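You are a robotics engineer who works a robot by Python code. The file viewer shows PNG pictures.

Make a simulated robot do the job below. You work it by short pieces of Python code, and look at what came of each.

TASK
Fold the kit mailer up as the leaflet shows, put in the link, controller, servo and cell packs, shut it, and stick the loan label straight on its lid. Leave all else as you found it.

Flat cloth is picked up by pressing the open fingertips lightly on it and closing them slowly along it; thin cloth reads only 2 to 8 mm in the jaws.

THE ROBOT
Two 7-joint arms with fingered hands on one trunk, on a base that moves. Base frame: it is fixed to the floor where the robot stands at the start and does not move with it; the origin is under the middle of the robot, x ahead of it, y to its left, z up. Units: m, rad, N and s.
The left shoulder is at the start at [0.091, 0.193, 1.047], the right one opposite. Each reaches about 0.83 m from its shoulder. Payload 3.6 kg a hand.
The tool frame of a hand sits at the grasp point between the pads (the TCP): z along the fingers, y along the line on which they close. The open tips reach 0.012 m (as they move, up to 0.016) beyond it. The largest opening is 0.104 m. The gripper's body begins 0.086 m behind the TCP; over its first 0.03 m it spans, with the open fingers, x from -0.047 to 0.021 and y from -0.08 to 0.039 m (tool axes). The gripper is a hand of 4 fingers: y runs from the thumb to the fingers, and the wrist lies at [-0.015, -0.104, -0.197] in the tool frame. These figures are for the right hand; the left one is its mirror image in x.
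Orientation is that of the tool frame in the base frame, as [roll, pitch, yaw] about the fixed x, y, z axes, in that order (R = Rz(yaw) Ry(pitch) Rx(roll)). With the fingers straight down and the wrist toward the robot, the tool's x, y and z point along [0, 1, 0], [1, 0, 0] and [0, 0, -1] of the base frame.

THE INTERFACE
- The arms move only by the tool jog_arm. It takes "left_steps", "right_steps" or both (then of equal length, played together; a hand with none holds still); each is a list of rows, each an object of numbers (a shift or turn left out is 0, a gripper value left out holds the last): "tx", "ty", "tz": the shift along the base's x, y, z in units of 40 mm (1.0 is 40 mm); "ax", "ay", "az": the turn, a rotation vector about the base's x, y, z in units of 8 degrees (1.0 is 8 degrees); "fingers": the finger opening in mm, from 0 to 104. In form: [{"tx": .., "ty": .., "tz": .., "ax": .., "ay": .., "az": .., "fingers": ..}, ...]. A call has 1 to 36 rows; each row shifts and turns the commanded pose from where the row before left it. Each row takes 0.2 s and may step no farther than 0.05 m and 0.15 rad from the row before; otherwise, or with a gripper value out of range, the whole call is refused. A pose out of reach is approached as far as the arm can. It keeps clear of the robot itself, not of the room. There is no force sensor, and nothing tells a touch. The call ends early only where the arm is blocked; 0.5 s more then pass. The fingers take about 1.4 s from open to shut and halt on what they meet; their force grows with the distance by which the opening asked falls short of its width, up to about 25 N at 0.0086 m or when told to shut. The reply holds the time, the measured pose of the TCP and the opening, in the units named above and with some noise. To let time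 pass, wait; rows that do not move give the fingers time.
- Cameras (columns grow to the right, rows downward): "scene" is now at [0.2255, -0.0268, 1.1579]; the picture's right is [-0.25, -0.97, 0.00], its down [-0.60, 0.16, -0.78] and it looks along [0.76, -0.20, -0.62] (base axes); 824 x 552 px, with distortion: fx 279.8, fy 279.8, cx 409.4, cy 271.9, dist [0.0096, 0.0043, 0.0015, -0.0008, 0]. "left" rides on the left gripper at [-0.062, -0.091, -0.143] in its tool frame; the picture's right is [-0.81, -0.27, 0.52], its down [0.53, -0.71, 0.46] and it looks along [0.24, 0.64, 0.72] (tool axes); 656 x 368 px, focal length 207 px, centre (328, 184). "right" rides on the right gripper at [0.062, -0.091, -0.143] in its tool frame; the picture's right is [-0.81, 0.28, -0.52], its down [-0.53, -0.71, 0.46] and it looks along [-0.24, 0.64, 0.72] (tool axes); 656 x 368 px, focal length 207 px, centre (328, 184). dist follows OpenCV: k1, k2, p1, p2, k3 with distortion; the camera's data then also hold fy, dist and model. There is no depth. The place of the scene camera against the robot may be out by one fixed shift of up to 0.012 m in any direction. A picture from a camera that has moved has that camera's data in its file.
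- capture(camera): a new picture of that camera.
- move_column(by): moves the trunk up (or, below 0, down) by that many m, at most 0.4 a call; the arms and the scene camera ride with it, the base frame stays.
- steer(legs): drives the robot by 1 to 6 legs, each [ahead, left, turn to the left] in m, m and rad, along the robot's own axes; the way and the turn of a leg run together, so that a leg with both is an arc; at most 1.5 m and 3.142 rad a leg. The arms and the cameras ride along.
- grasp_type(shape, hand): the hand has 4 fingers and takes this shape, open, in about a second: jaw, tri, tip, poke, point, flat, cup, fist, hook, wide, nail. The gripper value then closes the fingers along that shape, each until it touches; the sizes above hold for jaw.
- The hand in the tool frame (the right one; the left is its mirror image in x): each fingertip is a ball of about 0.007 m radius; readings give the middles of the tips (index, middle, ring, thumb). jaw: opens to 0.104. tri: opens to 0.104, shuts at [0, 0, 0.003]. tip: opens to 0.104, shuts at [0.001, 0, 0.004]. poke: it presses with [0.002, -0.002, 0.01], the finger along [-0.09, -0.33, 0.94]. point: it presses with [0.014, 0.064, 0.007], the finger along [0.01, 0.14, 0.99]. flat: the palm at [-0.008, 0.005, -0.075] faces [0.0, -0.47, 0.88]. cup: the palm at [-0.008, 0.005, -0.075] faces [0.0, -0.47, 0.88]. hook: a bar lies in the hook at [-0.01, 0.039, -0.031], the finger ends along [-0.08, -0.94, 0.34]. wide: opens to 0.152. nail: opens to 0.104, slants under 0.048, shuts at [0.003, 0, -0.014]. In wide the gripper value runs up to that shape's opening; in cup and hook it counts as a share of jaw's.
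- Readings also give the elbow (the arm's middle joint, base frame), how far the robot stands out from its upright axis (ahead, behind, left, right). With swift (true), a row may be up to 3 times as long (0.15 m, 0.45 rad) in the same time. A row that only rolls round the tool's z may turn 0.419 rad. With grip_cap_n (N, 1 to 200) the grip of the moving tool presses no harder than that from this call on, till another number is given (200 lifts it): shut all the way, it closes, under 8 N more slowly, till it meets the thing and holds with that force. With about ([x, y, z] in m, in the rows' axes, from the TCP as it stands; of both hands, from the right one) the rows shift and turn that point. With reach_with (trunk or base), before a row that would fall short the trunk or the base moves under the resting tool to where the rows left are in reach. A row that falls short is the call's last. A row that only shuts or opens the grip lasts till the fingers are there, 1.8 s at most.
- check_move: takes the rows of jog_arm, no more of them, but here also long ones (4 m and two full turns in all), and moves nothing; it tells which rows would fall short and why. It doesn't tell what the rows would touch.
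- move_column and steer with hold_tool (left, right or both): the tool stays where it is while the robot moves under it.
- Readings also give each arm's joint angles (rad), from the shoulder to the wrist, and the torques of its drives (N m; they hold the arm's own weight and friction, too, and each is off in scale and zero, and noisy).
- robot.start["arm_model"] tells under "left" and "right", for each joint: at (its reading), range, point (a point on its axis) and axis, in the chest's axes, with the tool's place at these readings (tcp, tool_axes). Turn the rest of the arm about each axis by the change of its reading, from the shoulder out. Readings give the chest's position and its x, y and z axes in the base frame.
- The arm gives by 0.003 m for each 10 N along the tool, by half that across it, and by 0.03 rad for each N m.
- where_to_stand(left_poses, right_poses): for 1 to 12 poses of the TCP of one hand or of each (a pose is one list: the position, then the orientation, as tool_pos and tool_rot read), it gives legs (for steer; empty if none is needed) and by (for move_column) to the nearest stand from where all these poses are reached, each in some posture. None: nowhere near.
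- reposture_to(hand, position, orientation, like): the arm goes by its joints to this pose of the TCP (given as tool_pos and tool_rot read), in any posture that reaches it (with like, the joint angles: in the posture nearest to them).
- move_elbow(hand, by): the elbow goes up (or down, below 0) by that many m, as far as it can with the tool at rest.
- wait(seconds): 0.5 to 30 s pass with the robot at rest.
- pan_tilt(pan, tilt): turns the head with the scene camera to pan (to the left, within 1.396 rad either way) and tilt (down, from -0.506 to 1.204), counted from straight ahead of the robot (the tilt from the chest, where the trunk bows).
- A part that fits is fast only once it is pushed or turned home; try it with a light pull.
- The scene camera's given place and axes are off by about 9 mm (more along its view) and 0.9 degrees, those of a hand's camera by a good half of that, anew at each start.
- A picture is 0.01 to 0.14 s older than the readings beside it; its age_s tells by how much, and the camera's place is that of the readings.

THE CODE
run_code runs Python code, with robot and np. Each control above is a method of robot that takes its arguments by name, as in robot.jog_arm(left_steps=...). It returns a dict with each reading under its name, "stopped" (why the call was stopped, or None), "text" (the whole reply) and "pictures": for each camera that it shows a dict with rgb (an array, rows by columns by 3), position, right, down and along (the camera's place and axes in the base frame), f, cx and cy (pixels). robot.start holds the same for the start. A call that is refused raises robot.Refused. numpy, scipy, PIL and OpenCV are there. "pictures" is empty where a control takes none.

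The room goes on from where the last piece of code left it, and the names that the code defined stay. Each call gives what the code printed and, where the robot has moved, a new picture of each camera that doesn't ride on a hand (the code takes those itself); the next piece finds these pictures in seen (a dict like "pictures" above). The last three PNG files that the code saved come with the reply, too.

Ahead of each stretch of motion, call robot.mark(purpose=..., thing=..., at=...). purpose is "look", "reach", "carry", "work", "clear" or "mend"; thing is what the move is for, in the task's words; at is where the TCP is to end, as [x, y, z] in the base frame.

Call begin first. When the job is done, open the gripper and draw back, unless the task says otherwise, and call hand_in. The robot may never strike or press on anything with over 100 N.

Request:
begin()

```text
The code runs in /workdir/runs/start0.
time: 0.0
left_tool_pos: [0.5923, 0.0037, 1.0401]
left_tool_rot: [-3.142, 0.0, 1.572]
left_grip_width: 0.1039
left_shape: jaw
left_fingertips: [[-0.0057, 0.0579, 0.0025], [0.0103, 0.0599, 0.0034], [0.0276, 0.0602, 0.0001], [0.0004, -0.0589, 0.0021]]
left_joint angles: [2.124, 0.154, -0.817, 1.532, 0.754, -2.005, 0.906]
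left_joint torques: [22.99, 0.28, 3.95, 2.42, -0.8, 0.43, 0.15]
left_elbow: [0.4051, 0.2183, 1.0465]
right_tool_pos: [0.3906, -0.321, 1.0415]
right_tool_rot: [3.141, -0.001, 1.57]
right_grip_width: 0.1036
right_shape: jaw
right_fingertips: [[0.0063, 0.0575, 0.003], [-0.0113, 0.0588, 0.0038], [-0.028, 0.059, 0.0009], [-0.0008, -0.0587, 0.0034]]
right_joint angles: [0.632, 1.611, 0.754, 2.265, 1.674, -1.642, 0.724]
right_joint torques: [6.0, 10.8, 5.13, -2.13, -0.44, 0.54, 0.05]
right_elbow: [0.1114, -0.5048, 1.0757]
trunk travel left (down, up): [-0.275, 0.261]
robot x, y, heading: [0.0015, -0.0008, 0.003]
stands out: [0.668, 0.288, 0.291, 0.571]
chest position: [0.0752, -0.0013, 1.0584]
chest axes: [[0.8142, 0.0, -0.5806], [0.0, 1.0, 0.0], [0.5806, 0.0, 0.8142]]
head pan, tilt: [-0.258, 0.674]
at 0 s; pictures: scene
```

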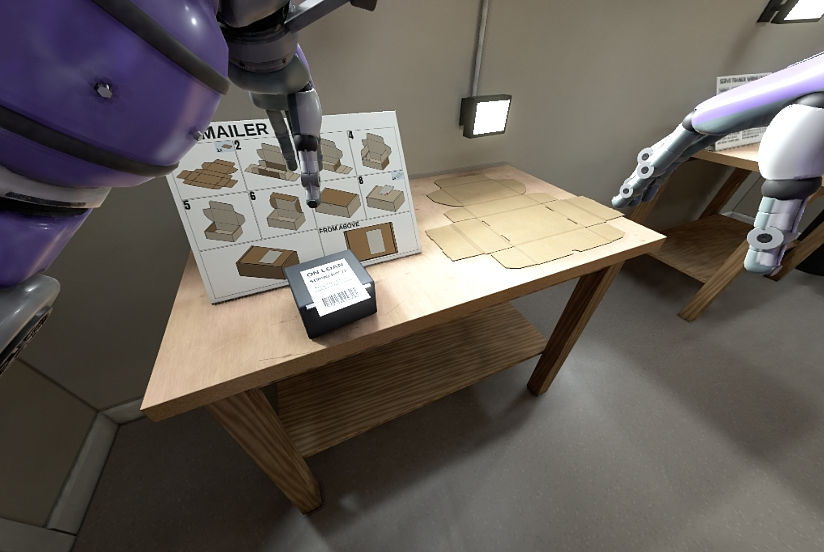

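```python
import numpy as np, cv2, json
from PIL import Image
print(robot.start.keys())
print({k:v for k,v in robot.start.items() if k not in('pictures','text')})
def save(p,name,crop=None,s=1):
    im=p['rgb'] if isinstance(p,dict) else p
    if crop: im=im[crop[1]:crop[3],crop[0]:crop[2]]
    if s!=1: im=cv2.resize(im,None,fx=s,fy=s,interpolation=cv2.INTER_CUBIC)
    Image.fromarray(im).save(name)
S0=robot.start['pictures']['scene']
print({k:v for k,v in S0.items() if k!='rgb'})
save(S0,'a.png',(160,100,440,340),4)
L0=robot.capture(camera='left')['pictures']['left']
R0=robot.capture(camera='right')['pictures']['right']
save(L0,'l.png',s=2);save(R0,'r.png',s=2)
```

```text
dict_keys(['stopped', 'text', 'time', 'left_tool_pos', 'left_tool_rot', 'left_grip_width', 'left_shape', 'left_fingertips', 'left_joint angles', 'left_joint torques', 'left_elbow', 'right_tool_pos', 'right_tool_rot', 'right_grip_width', 'right_shape', 'right_fingertips', 'right_joint angles', 'right_joint torques', 'right_elbow', 'trunk travel left (down, up)', 'robot x, y, heading', 'stands out', 'chest position', 'chest axes', 'head pan, tilt', 'pictures', 'arm_model'])
{'stopped': None, 'time': 0.0, 'left_tool_pos': [0.5923, 0.0037, 1.0401], 'left_tool_rot': [-3.142, 0.0, 1.572], 'left_grip_width': 0.1039, 'left_shape': 'jaw', 'left_fingertips': [[-0.0057, 0.0579, 0.0025], [0.0103, 0.0599, 0.0034], [0.0276, 0.0602, 0.0001], [0.0004, -0.0589, 0.0021]], 'left_joint angles': [2.124, 0.154, -0.817, 1.532, 0.754, -2.005, 0.906], 'left_joint torques': [22.99, 0.28, 3.95, 2.42, -0.8, 0.43, 0.15], 'left_elbow': [0.4051, 0.2183, 1.0465], 'right_tool_pos': [0.3906, -0.321, 1.0415], 'right_tool_rot': [3.141, -0.001, 1.57], 'right_grip_width': 0.1036, 'right_shape': 'jaw', 'right_fingertips': [[0.0063, 0.0575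, 0.003], [-0.0113, 0.0588, 0.0038], [-0.028, 0.059, 0.0009], [-0.0008, -0.0587, 0.0034]], 'right_joint angles': [0.632, 1.611, 0.754, 2.265, 1.674, -1.642, 0.724], 'right_joint torques': [6.0, 10.8, 5.13, -2.13, -0.44, 0.54, 0.05], 'right_elbow': [0.1114, -0.5048, 1.0757], 'trunk travel left (down, up)': [-0.275, 0.261], 'robot x, y, heading': [0.0015, -0.0008, 0.003], 'stands out': [0.668, 0.288, 0.291, 0.571], 'chest position': [0.0752, -0.0013, 1.0584], 'chest axes': [[0.8142, 0.0, -0.5806], [0.0, 1.0, 0.0], [0.5806, 0.0, 0.8142]], 'head pan, tilt': [-0.258, 0.674], 'arm_model': {'left': {'at': [2.12476, 0.15376, -0.81734, 1.5324, 0.75346, -2.00486, 0.9067], 'range': [[-1.15192, 2.96706], [-0.40143, 2.56563], [-2.56563, 2.56563], [0.03491, 2.51327], [-2.86234, 2.86234], [-2.00713, 2.00713], [-3.00197, 3.00197]], 'point': [[0.02, 0.1246, 0.0], [0.02, 0.1926, 0.0], [0.0987, 0.2069, 0.0487], [0.2745, 0.2194, 0.1809], [0.2779, 0.1588, 0.2561], [0.2323, 0.019, 0.3854], [0.2848, 0.019, 0.3689]], 'axis': [[0.0, -1.0, 0.0], [-0.526, 0.0, 0.8505], [-0.8404, -0.1532, -0.5198], [0.4728, -0.6761, -0.5651], [0.2324, 0.7143, -0.6602], [-0.2367, -0.6168, -0.7507], [-0.9536, -0.0003, 0.301]], 'slides': [False, False, False, False, False, False, False], 'tcp': [0.4319, 0.004, 0.2854], 'tool_axes': [[-0.0005, 1.0, -0.0004], [0.8143, 0.0006, 0.5805], [0.5805, 0.0, -0.8143]]}, 'right': {'at': [0.63233, 1.61059, 0.75451, 2.26614, 1.67307, -1.64323, 0.72431], 'range': [[-1.15192, 2.96706], [-0.40143, 2.56563], [-2.56563, 2.56563], [0.03491, 2.51327], [-2.86234, 2.86234], [-2.00713, 2.00713], [-3.00197, 3.00197]], 'point': [[0.02, -0.1246, 0.0], [0.02, -0.1926, 0.0], [0.0178, -0.2861, 0.003], [0.018, -0.5036, 0.0387], [0.0353, -0.4645, 0.1254], [0.0658, -0.3351, 0.2691], [0.1183, -0.3351,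 0.2526]], 'axis': [[0.0, -1.0, 0.0], [-0.8067, 0.0, -0.591], [-0.0235, -0.9992, 0.0321], [-0.9828, 0.029, 0.1826], [0.1559, 0.661, 0.734], [0.1992, -0.7489, 0.6321], [0.9537, -0.0002, -0.3008]], 'slides': [False, False, False, False, False, False, False], 'tcp': [0.2654, -0.3201, 0.1692], 'tool_axes': [[0.0002, 1.0, -0.0003], [0.8142, 0.0, 0.5806], [0.5806, -0.0003, -0.8142]]}}}
{'position': array([ 0.2255, -0.0268,  1.1579]), 'right': array([-0.2548, -0.967 ,  0.    ]), 'down': array([-0.6037,  0.1591, -0.7812]), 'along': array([ 0.7554, -0.1991, -0.6243]), 'f': 279.8, 'cx': 409.4, 'cy': 271.9, 'fy': 279.8, 'dist': array([ 0.0096,  0.0043,  0.0015, -0.0008,  0.    ]), 'model': 'radial', 'age_s': 0.041}
at 0 s; pictures: a.png, l.png, r.png
```

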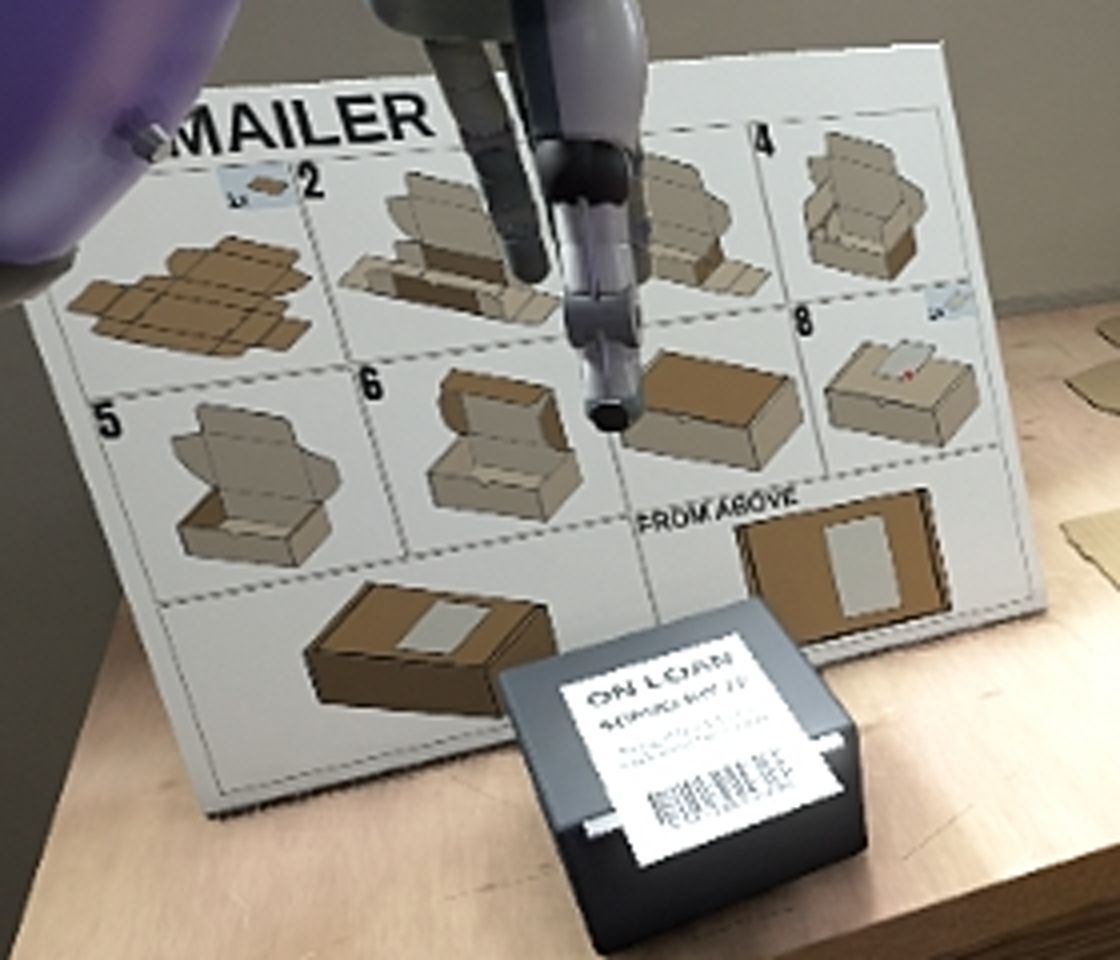

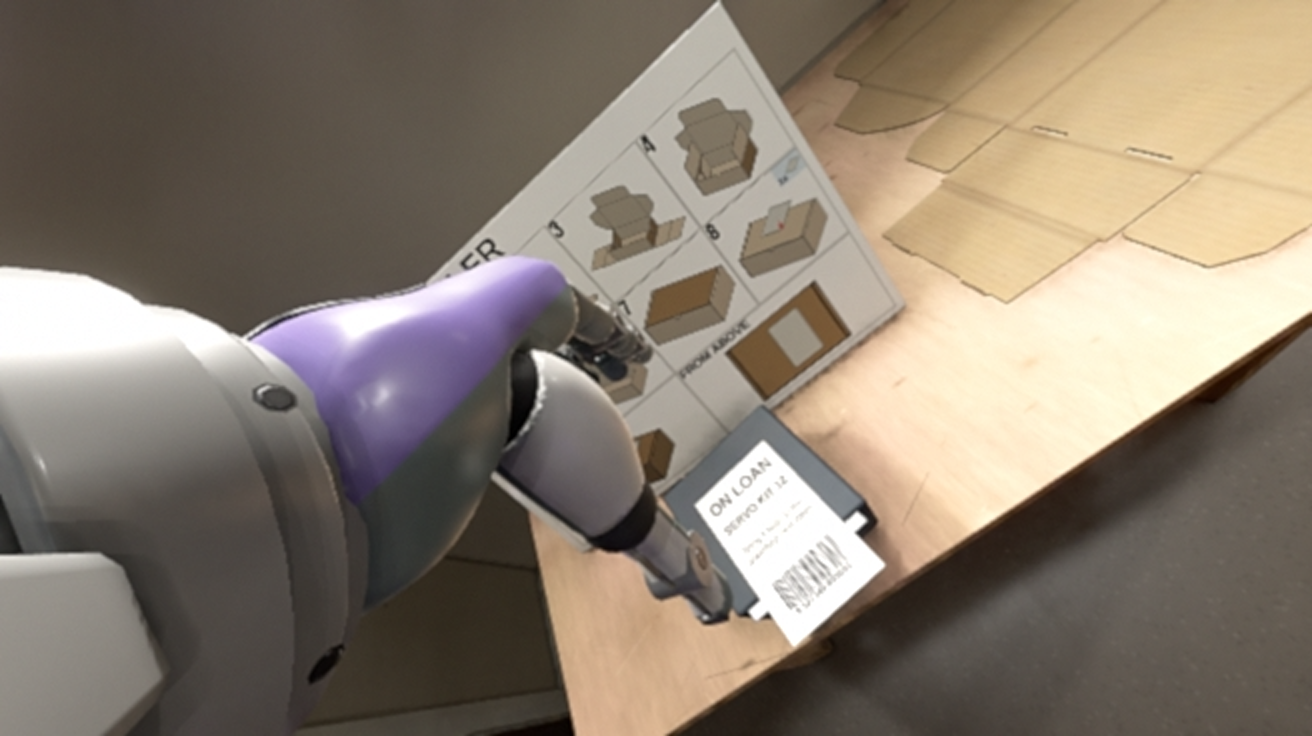

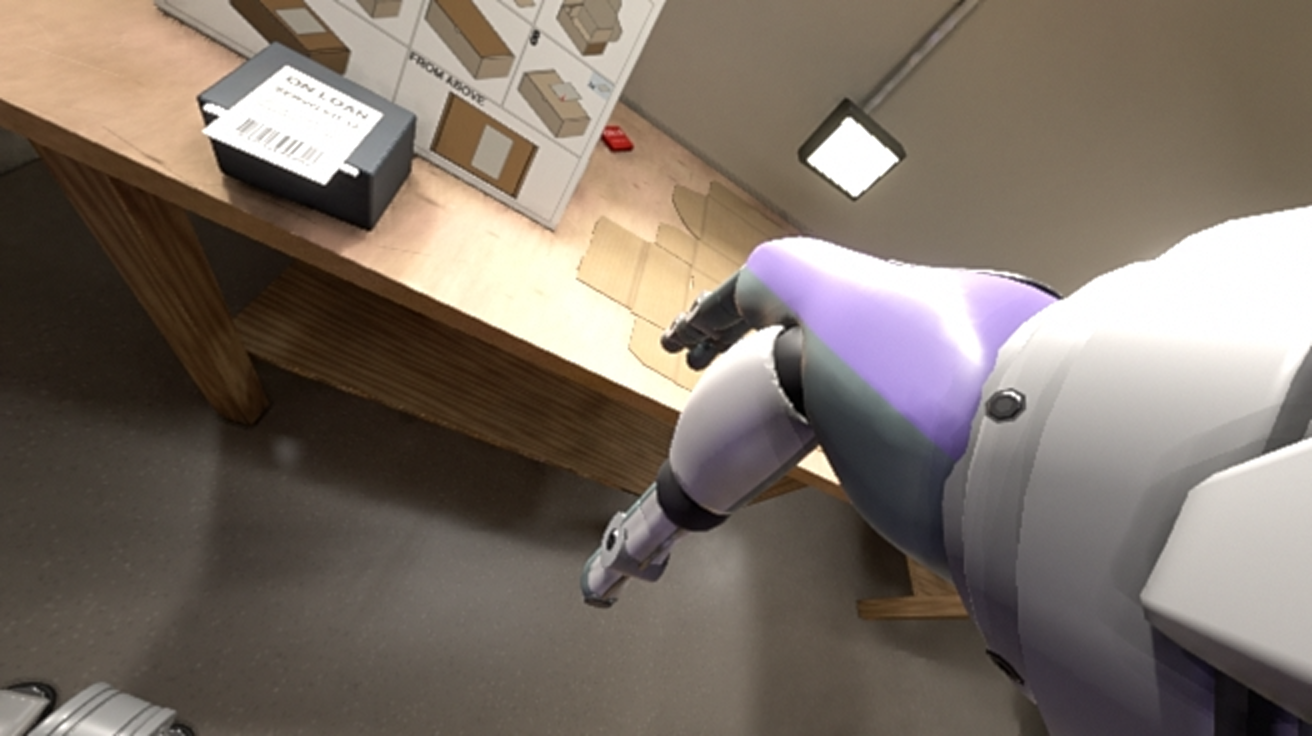

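```python
save(S0,'a.png',(400,140,680,300),4)
robot.mark(purpose="look",thing="packs on the second table",at=[0.39,-0.32,1.04])
r=robot.pan_tilt(pan=-1.25,tilt=0.55)
print(r['text'])
S1=r['pictures']['scene']
```

```text
time: 1.7
left_tool_pos: [0.5923, 0.0037, 1.0401]
left_tool_rot: [-3.142, 0.0, 1.572]
left_grip_width: 0.1039
left_shape: jaw
left_fingertips: [[-0.0057, 0.0579, 0.0025], [0.0103, 0.0599, 0.0034], [0.0276, 0.0602, 0.0001], [0.0004, -0.0589, 0.0021]]
left_joint angles: [2.124, 0.154, -0.817, 1.532, 0.754, -2.005, 0.906]
left_joint torques: [22.72, 0.42, 3.97, 2.62, -0.76, 0.46, 0.15]
left_elbow: [0.4051, 0.2183, 1.0465]
right_tool_pos: [0.3906, -0.321, 1.0415]
right_tool_rot: [3.141, -0.001, 1.57]
right_grip_width: 0.1036
right_shape: jaw
right_fingertips: [[0.0063, 0.0575, 0.003], [-0.0113, 0.0588, 0.0038], [-0.028, 0.059, 0.0009], [-0.0008, -0.0587, 0.0034]]
right_joint angles: [0.632, 1.611, 0.754, 2.265, 1.674, -1.642, 0.724]
right_joint torques: [5.75, 10.88, 5.46, -2.32, -0.35, 0.55, 0.08]
right_elbow: [0.1114, -0.5048, 1.0757]
trunk travel left (down, up): [-0.275, 0.261]
robot x, y, heading: [0.0015, -0.0008, 0.003]
stands out: [0.668, 0.288, 0.291, 0.571]
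chest position: [0.0752, -0.0013, 1.0584]
chest axes: [[0.8142, 0.0, -0.5806], [0.0, 1.0, 0.0], [0.5806, 0.0, 0.8142]]
head pan, tilt: [-1.25, 0.548]
Traceback (most recent call last):
  File "code2", line 6, in <module>
    S1=r['pictures']['scene']
       ~~~~~~~~~~~~~^^^^^^^^^
KeyError: 'scene'
at 2 s; pictures: scene, a.png
```

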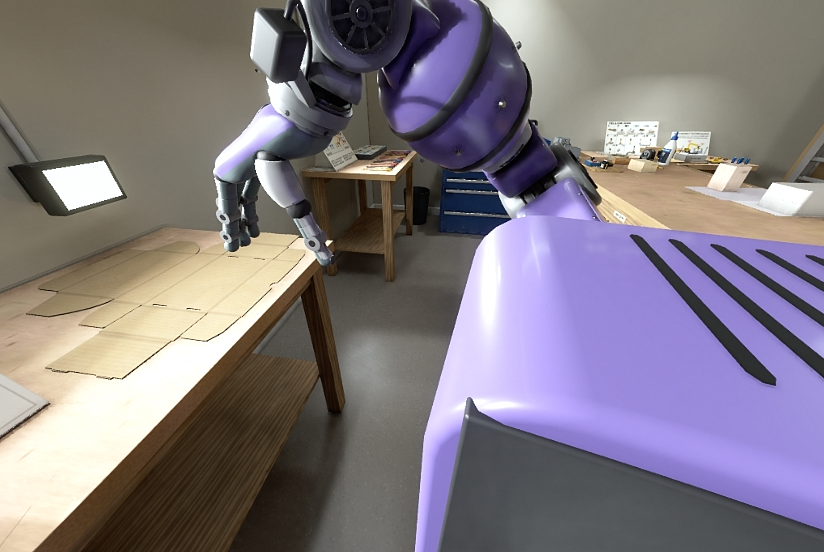

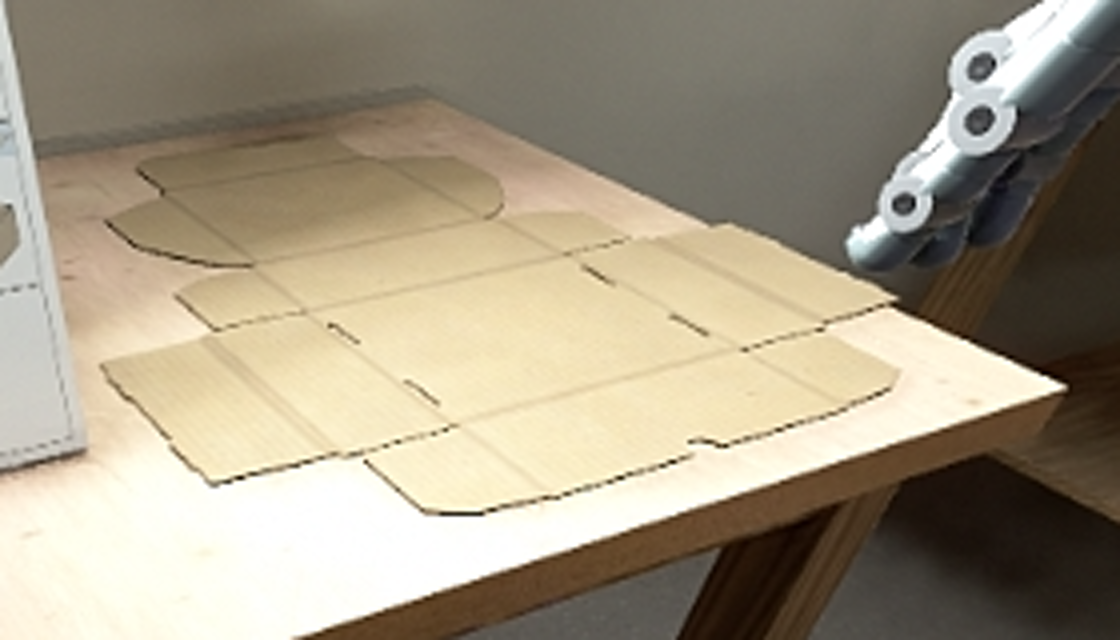

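```python
S1=seen['scene']
print({k:v for k,v in S1.items() if k!='rgb'})
save(S1,'a.png',(290,110,450,230),7)
save(S1,'b.png',(560,100,824,240),5)
save(S1,'c.png',(0,200,340,400),4)
```

```text
{'position': array([ 0.1587, -0.1053,  1.1715]), 'right': array([-0.9489, -0.3156,  0.    ]), 'down': array([-0.1645,  0.4946, -0.8534]), 'along': array([ 0.2694, -0.8098, -0.5212]), 'f': 279.8, 'cx': 409.4, 'cy': 271.9, 'fy': 279.8, 'dist': array([ 0.0096,  0.0043,  0.0015, -0.0008,  0.    ]), 'model': 'radial', 'age_s': 0.033}
at 2 s; pictures: a.png, b.png, c.png
```

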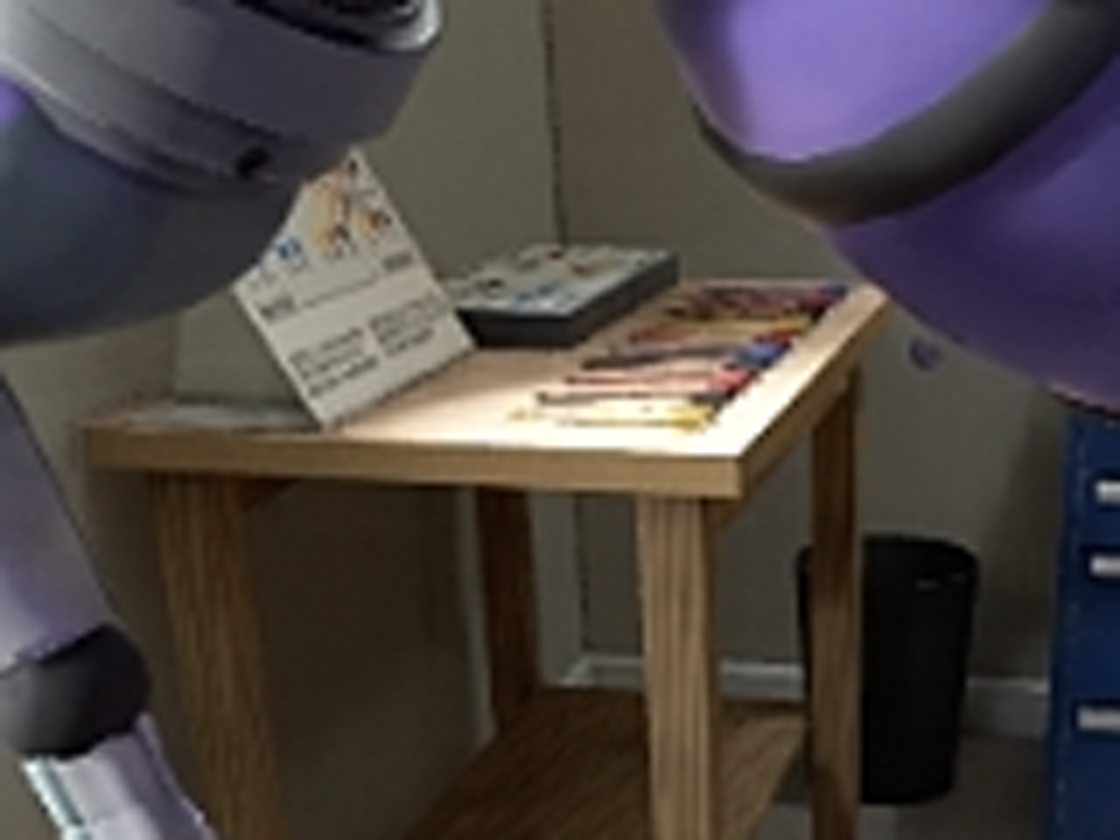

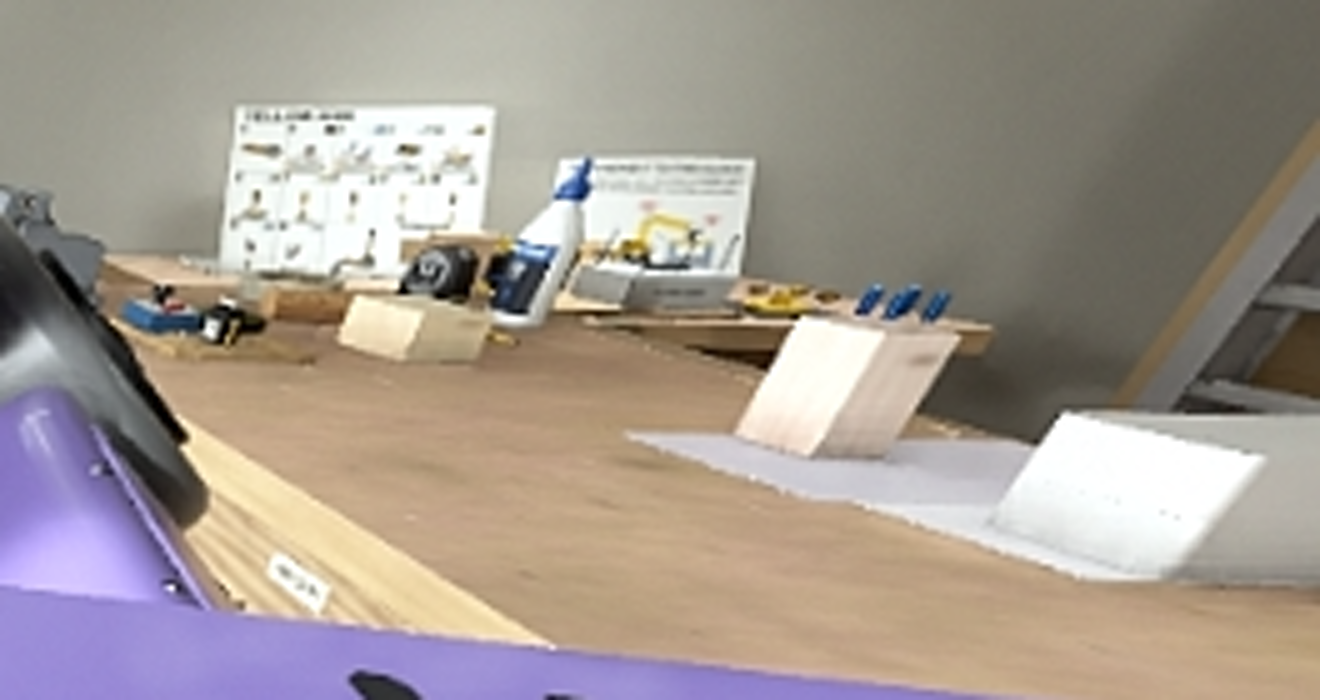

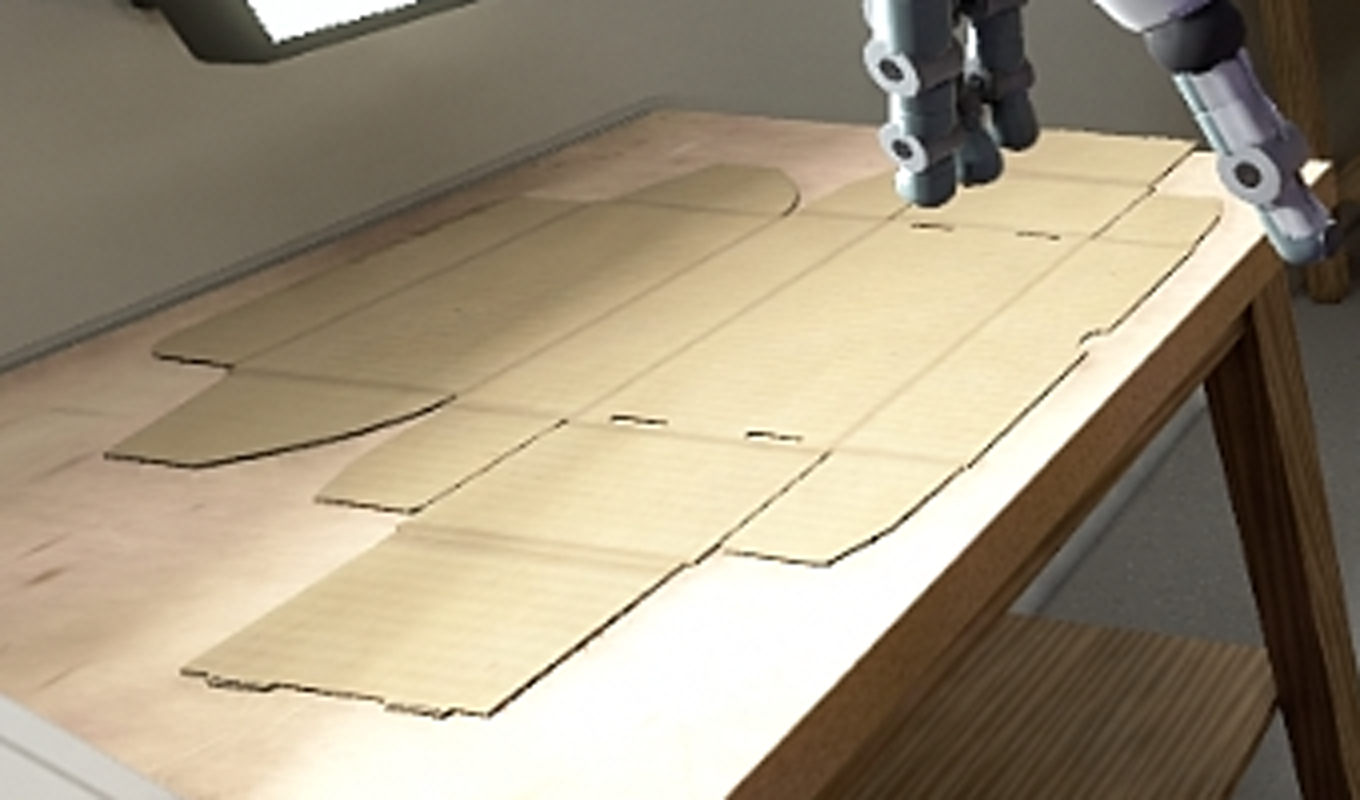

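```python
from scipy.spatial.transform import Rotation as Rot
def ray(p,u,v):
    if 'dist' in p:
        K=np.array([[p['f'],0,p['cx']],[0,p.get('fy',p['f']),p['cy']],[0,0,1]])
        x,y=cv2.undistortPoints(np.array([[[u,v]]],float),K,np.array(p['dist'],float))[0,0]
    else:
        x,y=(u-p['cx'])/p['f'],(v-p['cy'])/p['f']
    d=x*np.array(p['right'])+y*np.array(p['down'])+np.array(p['along'])
    return np.array(p['position'],float),d/np.linalg.norm(d)
def onz(p,u,v,z):
    o,d=ray(p,u,v); return o+d*(z-o[2])/d[2]
def proj(p,P):
    P=np.asarray(P,float); q=P-np.array(p['position'])
    zz=q@np.array(p['along']); x=q@np.array(p['right'])/zz; y=q@np.array(p['down'])/zz
    if 'dist' in p:
        k1,k2,p1,p2,k3=p['dist']; r2=x*x+y*y; f=1+k1*r2+k2*r2**2+k3*r2**3
        x,y=x*f+2*p1*x*y+p2*(r2+2*x*x), y*f+p1*(r2+2*y*y)+2*p2*x*y
    u=p['cx']+p['f']*x; v=p['cy']+p.get('fy',p['f'])*y
    u=np.where(zz>0,u,-1e4)
    return np.stack([u,v],-1)
def tri(obs):
    A=np.zeros((3,3));b=np.zeros(3);rs=[]
    for p,u,v in obs:
        o,d=ray(p,u,v);M=np.eye(3)-np.outer(d,d);A+=M;b+=M@o;rs.append((o,M))
    X=np.linalg.solve(A,b)
    return X.round(4),[round(float(np.linalg.norm(M@(X-o))),4) for o,M in rs]
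def ortho(p,z,x0,x1,y0,y1,res=0.001,grid=0.05,name=None):
    xs=np.arange(x1,x0,-res);ys=np.arange(y1,y0,-res)
    X,Y=np.meshgrid(xs,ys,indexing='ij')
    uv=proj(p,np.stack([X,Y,np.full_like(X,z)],-1)).astype(np.float32)
    im=cv2.remap(p['rgb'],uv[...,0],uv[...,1],cv2.INTER_CUBIC).copy()
    if grid:
        ov=im.copy()
        for x in np.arange(np.ceil(x0/grid)*grid,x1,grid):
            r=int(round((x1-x)/res));cv2.line(ov,(0,r),(im.shape[1],r),(0,0,255),1);cv2.putText(im,'%.2f'%x,(2,r-2),0,0.4,(0,0,255),1);cv2.putText(ov,'%.2f'%x,(2,r-2),0,0.4,(0,0,255),1)
        for y in np.arange(np.ceil(y0/grid)*grid,y1,grid):
            c=int(round((y1-y)/res));cv2.line(ov,(c,0),(c,im.shape[0]),(0,0,255),1);cv2.putText(im,'%.2f'%y,(c+2,12),0,0.4,(0,0,255),1);cv2.putText(ov,'%.2f'%y,(c+2,12),0,0.4,(0,0,255),1)
        im=cv2.addWeighted(im,0.75,ov,0.25,0)
    if name: Image.fromarray(im).save(name)
    return im
# leaflet bottom right corner
print(tri([(S0,421.5,253),(L0,452,152.5),(R0,277,115),(S1,49.5,404.5)]))
# left wing near outer corner
print(tri([(S0,400+214/4,140+486/4),(L0,503.5,151),(R0,289,138.5),(S1,490/4,200+714/4)]))
print(tri([(S0,400+100/4,140+366/4),(L0,442,118),(R0,300,108.5),(S1,182/4,200+672/4)]))
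print(tri([(S0,400+425/4,140+513/4),(L0,604,133.5),(R0,314,175),(S1,828/4,200+565/4)]))
print(L0['position'],R0['position'])
```

```text
(array([ 0.7393, -0.1871,  0.7916]), [0.007, 0.0012, 0.0099, 0.0041])
(array([ 0.6901, -0.2465,  0.7919]), [0.0076, 0.0002, 0.0103, 0.0033])
(array([ 0.8238, -0.2231,  0.7949]), [0.0057, 0.0012, 0.0067, 0.002])
(array([ 0.6381, -0.3482,  0.7897]), [0.0058, 0.0007, 0.0077, 0.0025])
[ 0.5022 -0.0585  1.1821] [ 0.2968 -0.2577  1.1854]
at 2 s; pictures: none, as the robot has not moved
```

```python
ortho(S0,0.79,0.45,1.3,-1.0,0.4,name='a.png')
ortho(S1,0.79,0.45,1.3,-1.0,0.0,name='b.png')
ortho(R0,0.79,0.45,1.3,-1.0,0.4,name='c.png')
print(onz(R0,309,69,0.80))
```

```text
[ 1.04848427 -0.16405419  0.8       ]
at 2 s; pictures: a.png, b.png, c.png
```

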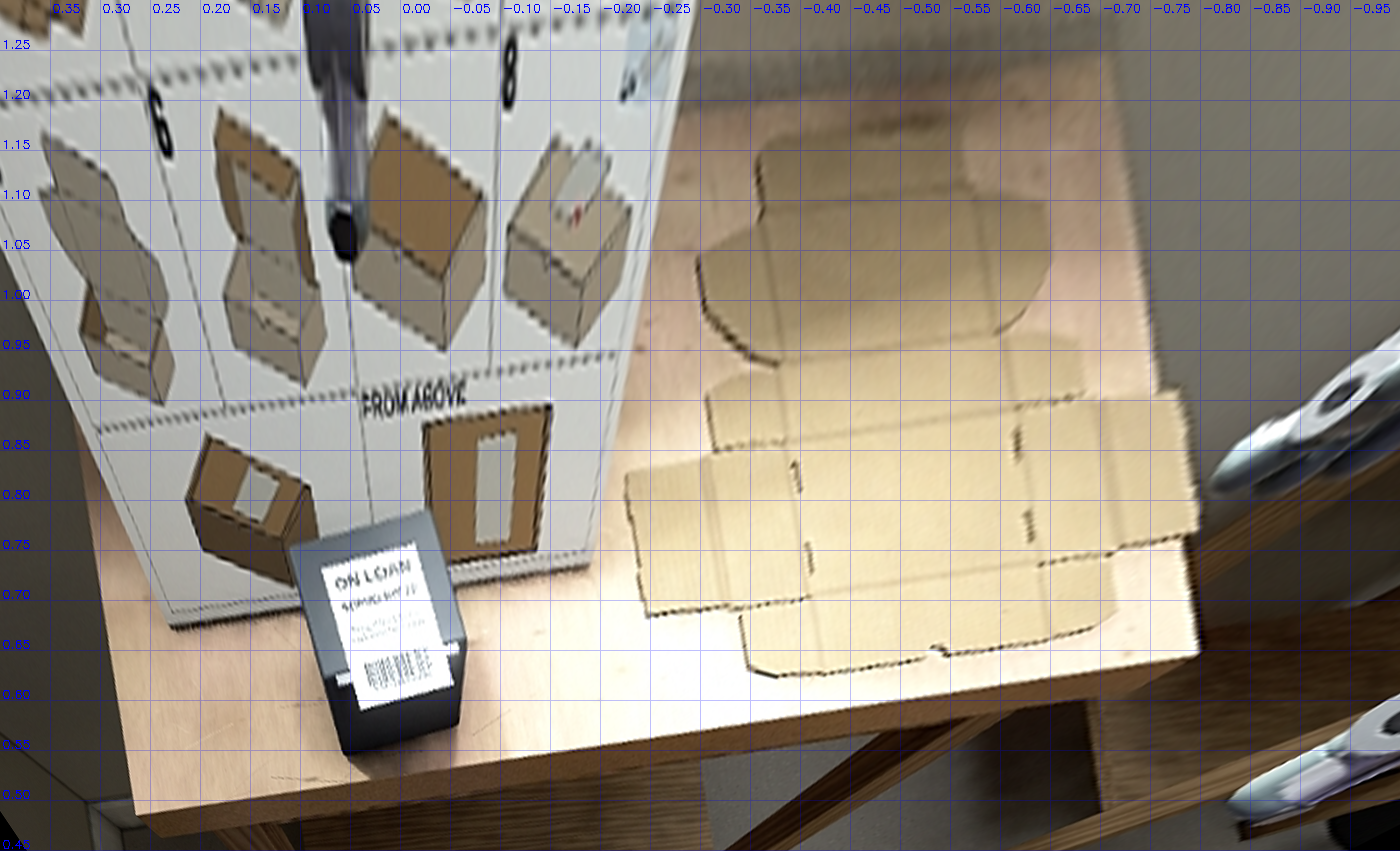

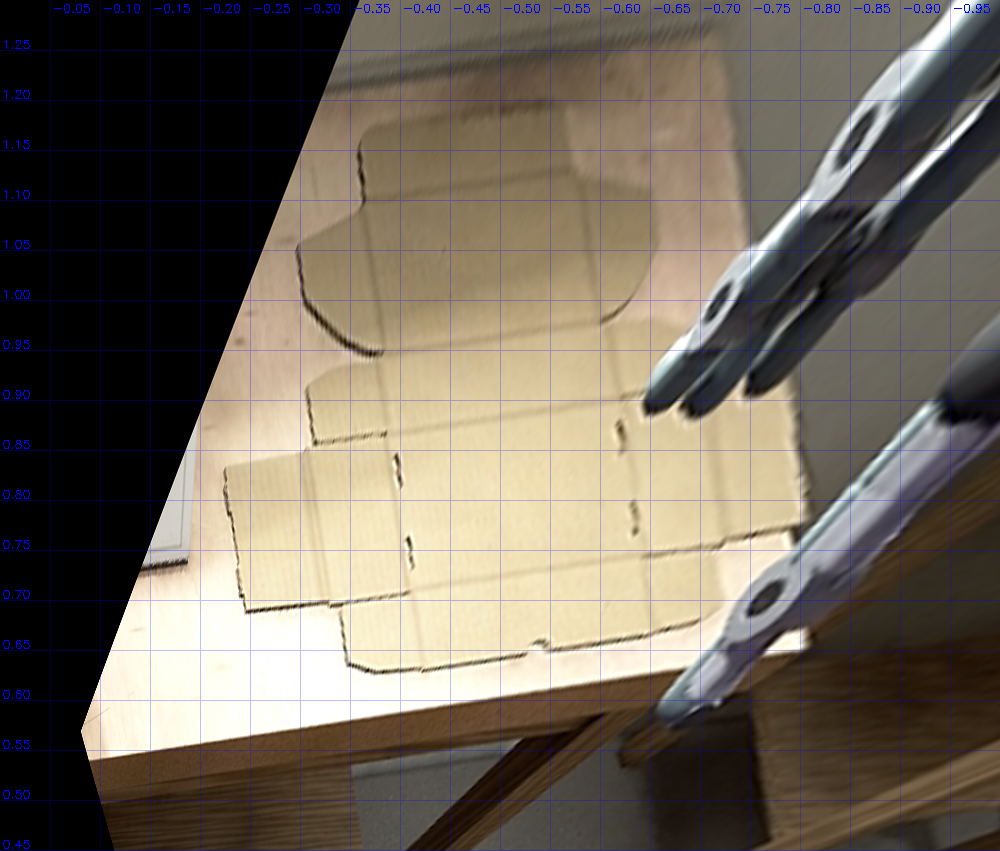

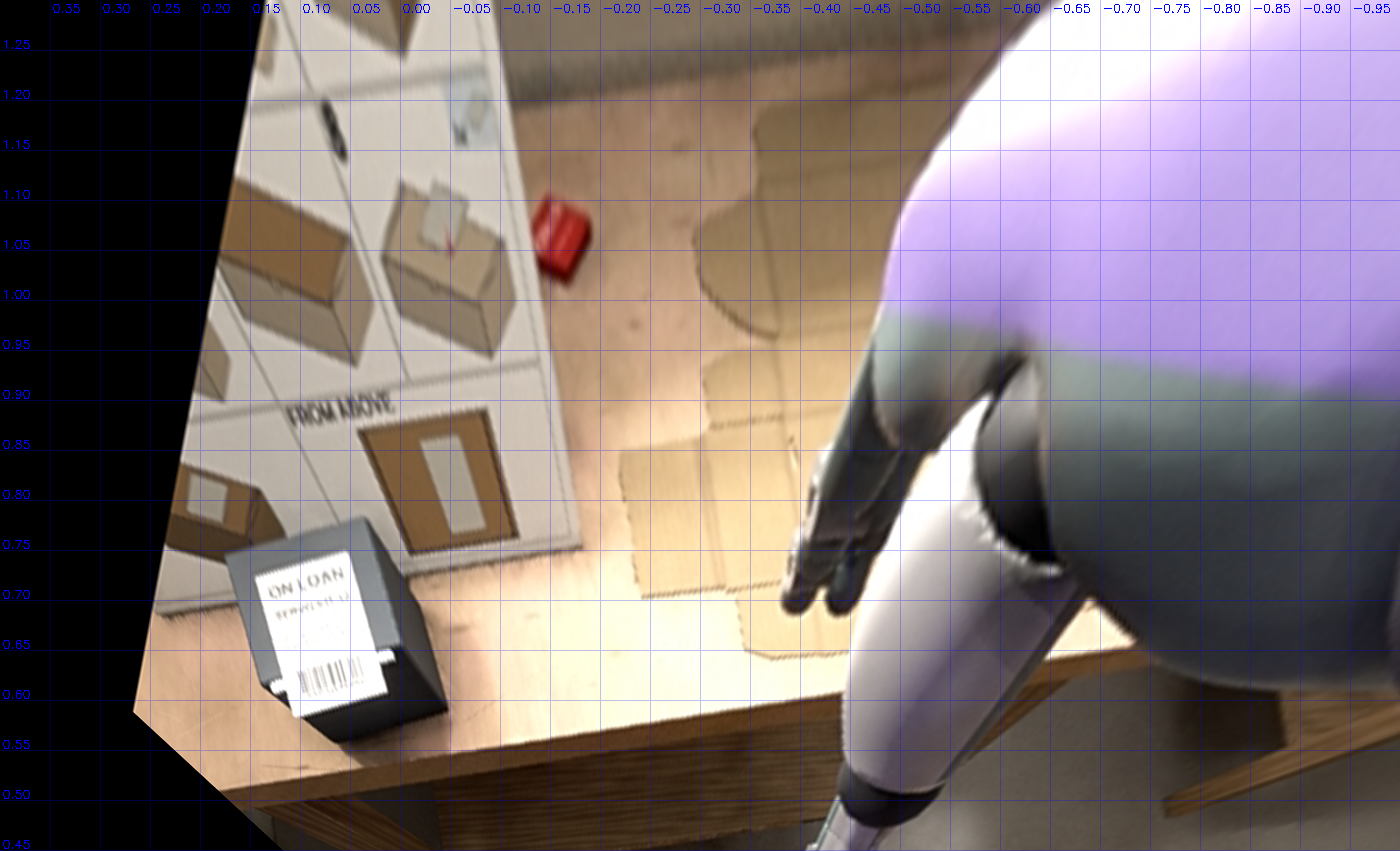

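```python
robot.mark(purpose="look",thing="packs",at=[0.39,-0.32,1.04])
r=robot.pan_tilt(pan=1.2,tilt=0.5)
```

```text
at 4 s; pictures: scene
```

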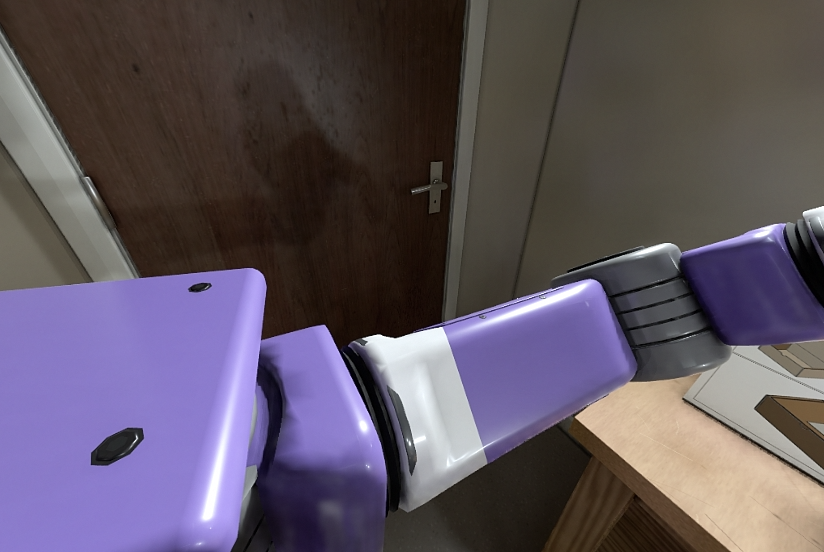

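```python
for z in (0.1,0.2,0.3,0.5):
    print(z,onz(R0,88,360,z).round(3),onz(R0,25,345,z).round(3))
for z in (0.8,0.9):
    print(z,[onz(S1,u,v,z).round(2) for u,v in[(670,229),(600,185),(725,191),(790,215),(645,172)]])
print('small table',[onz(S1,u,v,0.79).round(2) for u,v in[(395,175),(302,171),(416,151)]])
print('legs',onz(S0,312,512,0).round(3),onz(S0,540,395,0).round(3),onz(S1,336,412,0).round(3))
def pose(p,R): return list(map(float,p))+list(map(float,Rot.from_matrix(R).as_euler('xyz')))
Rd=np.array([[0,1,0],[1,0,0],[0,0,-1.]]).T
Rz=lambda a:Rot.from_euler('z',a,degrees=True).as_matrix()
Ry=lambda a:Rot.from_euler('y',a,degrees=True).as_matrix()
Rx=lambda a:Rot.from_euler('x',a,degrees=True).as_matrix()
r=robot.where_to_stand(left_poses=[pose([0.8,-0.4,0.8],Rz(8)@Rd),pose([0.95,-0.35,0.8],Rz(8)@Rd)],right_poses=[pose([0.8,-0.62,0.8],Rz(8)@Rd),pose([0.95,-0.6,0.8],Rz(8)@Rd)])
print(r['text'])
```

```text
0.1 [ 0.118 -0.104  0.1  ] [0.111 0.054 0.1  ]
0.2 [ 0.135 -0.118  0.2  ] [0.128 0.025 0.2  ]
0.3 [ 0.151 -0.133  0.3  ] [ 0.145 -0.004  0.3  ]
0.5 [ 0.184 -0.161  0.5  ] [ 0.18  -0.061  0.5  ]
0.8 [array([-0.39, -1.22,  0.8 ]), array([-0.31, -1.81,  0.8 ]), array([-0.83, -1.85,  0.8 ]), array([-0.85, -1.51,  0.8 ]), array([-0.63, -2.23,  0.8 ])]
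0.9 [array([-0.25, -0.92,  0.9 ]), array([-0.18, -1.35,  0.9 ]), array([-0.56, -1.38,  0.9 ]), array([-0.58, -1.13,  0.9 ]), array([-0.42, -1.66,  0.9 ])]
small table [array([ 0.79, -1.74,  0.79]), array([ 1.39, -1.65,  0.79]), array([ 0.95, -2.69,  0.79])]
legs [0.525 0.214 0.   ] [ 0.673 -0.721  0.   ] [ 0.697 -0.702  0.   ]
legs: [[0.375, -0.3, 0.0]]
by: 0.0
at 4 s; pictures: scene
```

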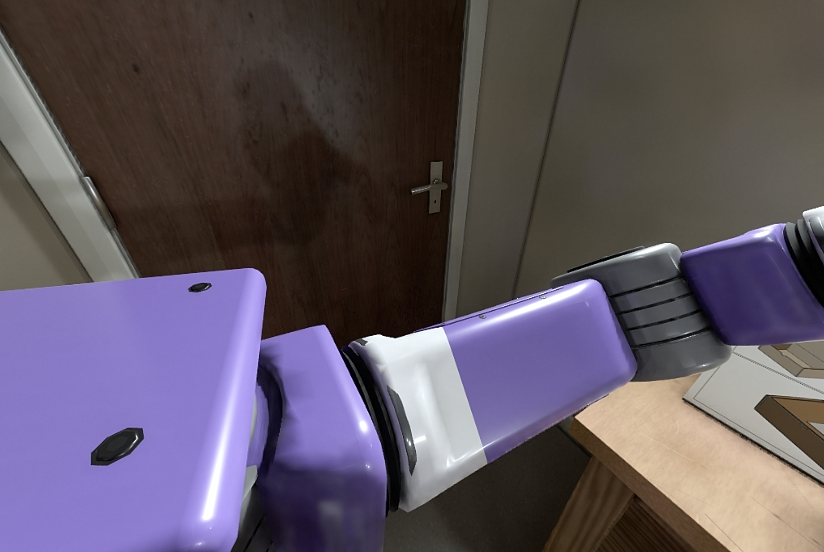

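```python
print(tri([(S0,395,111),(L0,358.5,1.5)]))
ST=r
def leg_to(cur,x,y,h):
    cx,cy,ch=cur
    d=np.array([x-cx,y-cy]); c,s=np.cos(ch),np.sin(ch); d=np.array([c*d[0]+s*d[1],-s*d[0]+c*d[1]])
    th=(h-ch+np.pi)%(2*np.pi)-np.pi
    V=np.eye(2) if abs(th)<1e-6 else np.array([[np.sin(th),-(1-np.cos(th))],[1-np.cos(th),np.sin(th)]])/th
    a=np.linalg.solve(V,d); return [float(a[0]),float(a[1]),float(th)]
H=0.15
tgt=np.array([0.80,-0.512])-0.60*np.array([np.cos(H),np.sin(H)])
lg=leg_to([0.0015,-0.0008,0.003],tgt[0],tgt[1],H);print(tgt,lg)
robot.mark(purpose="reach",thing="kit mailer blank",at=[0.64,-0.86,1.04])
robot.pan_tilt(pan=0.0,tilt=0.75)
r=robot.steer(legs=[lg]);print(r['text'])
```

```text
(array([ 0.9124, -0.1739,  1.0493]), [0.0015, 0.0015])
[ 0.20673735 -0.60166288] [0.1588589005640296, -0.6153447762689126, 0.1469999999999998]
time: 12.2
left_tool_pos: [0.7891, -0.5039, 1.0405]
left_tool_rot: [3.14, 0.0, 1.73]
left_grip_width: 0.1039
left_shape: jaw
left_fingertips: [[-0.0057, 0.0579, 0.0025], [0.0103, 0.0599, 0.0034], [0.0276, 0.0602, 0.0001], [0.0004, -0.0589, 0.0021]]
left_joint angles: [2.124, 0.154, -0.817, 1.532, 0.754, -2.005, 0.906]
left_joint torques: [22.8, 0.6, 4.13, 2.46, -0.79, 0.48, 0.15]
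left_elbow: [0.5692, -0.3195, 1.0456]
right_tool_pos: [0.639, -0.8558, 1.0427]
right_tool_rot: [3.141, 0.001, 1.73]
right_grip_width: 0.1036
right_shape: jaw
right_fingertips: [[0.0063, 0.0575, 0.003], [-0.0113, 0.0588, 0.0038], [-0.028, 0.059, 0.0009], [-0.0008, -0.0587, 0.0034]]
right_joint angles: [0.632, 1.611, 0.754, 2.265, 1.674, -1.642, 0.724]
right_joint torques: [6.11, 10.95, 5.02, -2.3, -0.42, 0.47, 0.03]
right_elbow: [0.3944, -1.0793, 1.0809]
trunk travel left (down, up): [-0.275, 0.261]
robot x, y, heading: [0.2047, -0.6025, 0.157]
stands out: [0.668, 0.288, 0.291, 0.571]
chest position: [0.2776, -0.5888, 1.0591]
chest axes: [[0.804, 0.1291, -0.5805], [-0.1584, 0.9874, 0.0002], [0.5732, 0.0918, 0.8143]]
head pan, tilt: [0.0, 0.752]
at 12 s; pictures: scene
```

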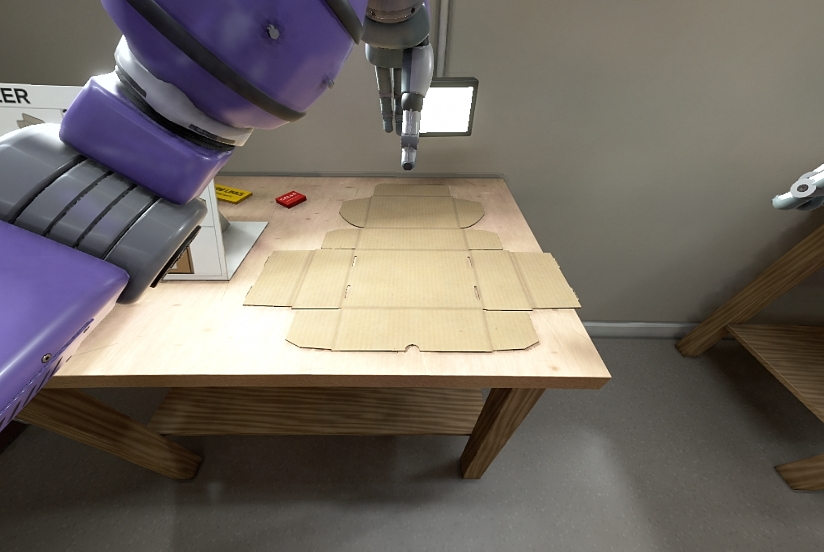

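```python
S2=seen['scene']
L2=robot.capture(camera='left')['pictures']['left']
R2=robot.capture(camera='right')['pictures']['right']
save(S2,'a.png',(190,160,620,400),3.3)
save(L2,'l.png',s=2.2);save(R2,'r.png',s=2)
```

```text
at 12 s; pictures: a.png, l.png, r.png
```

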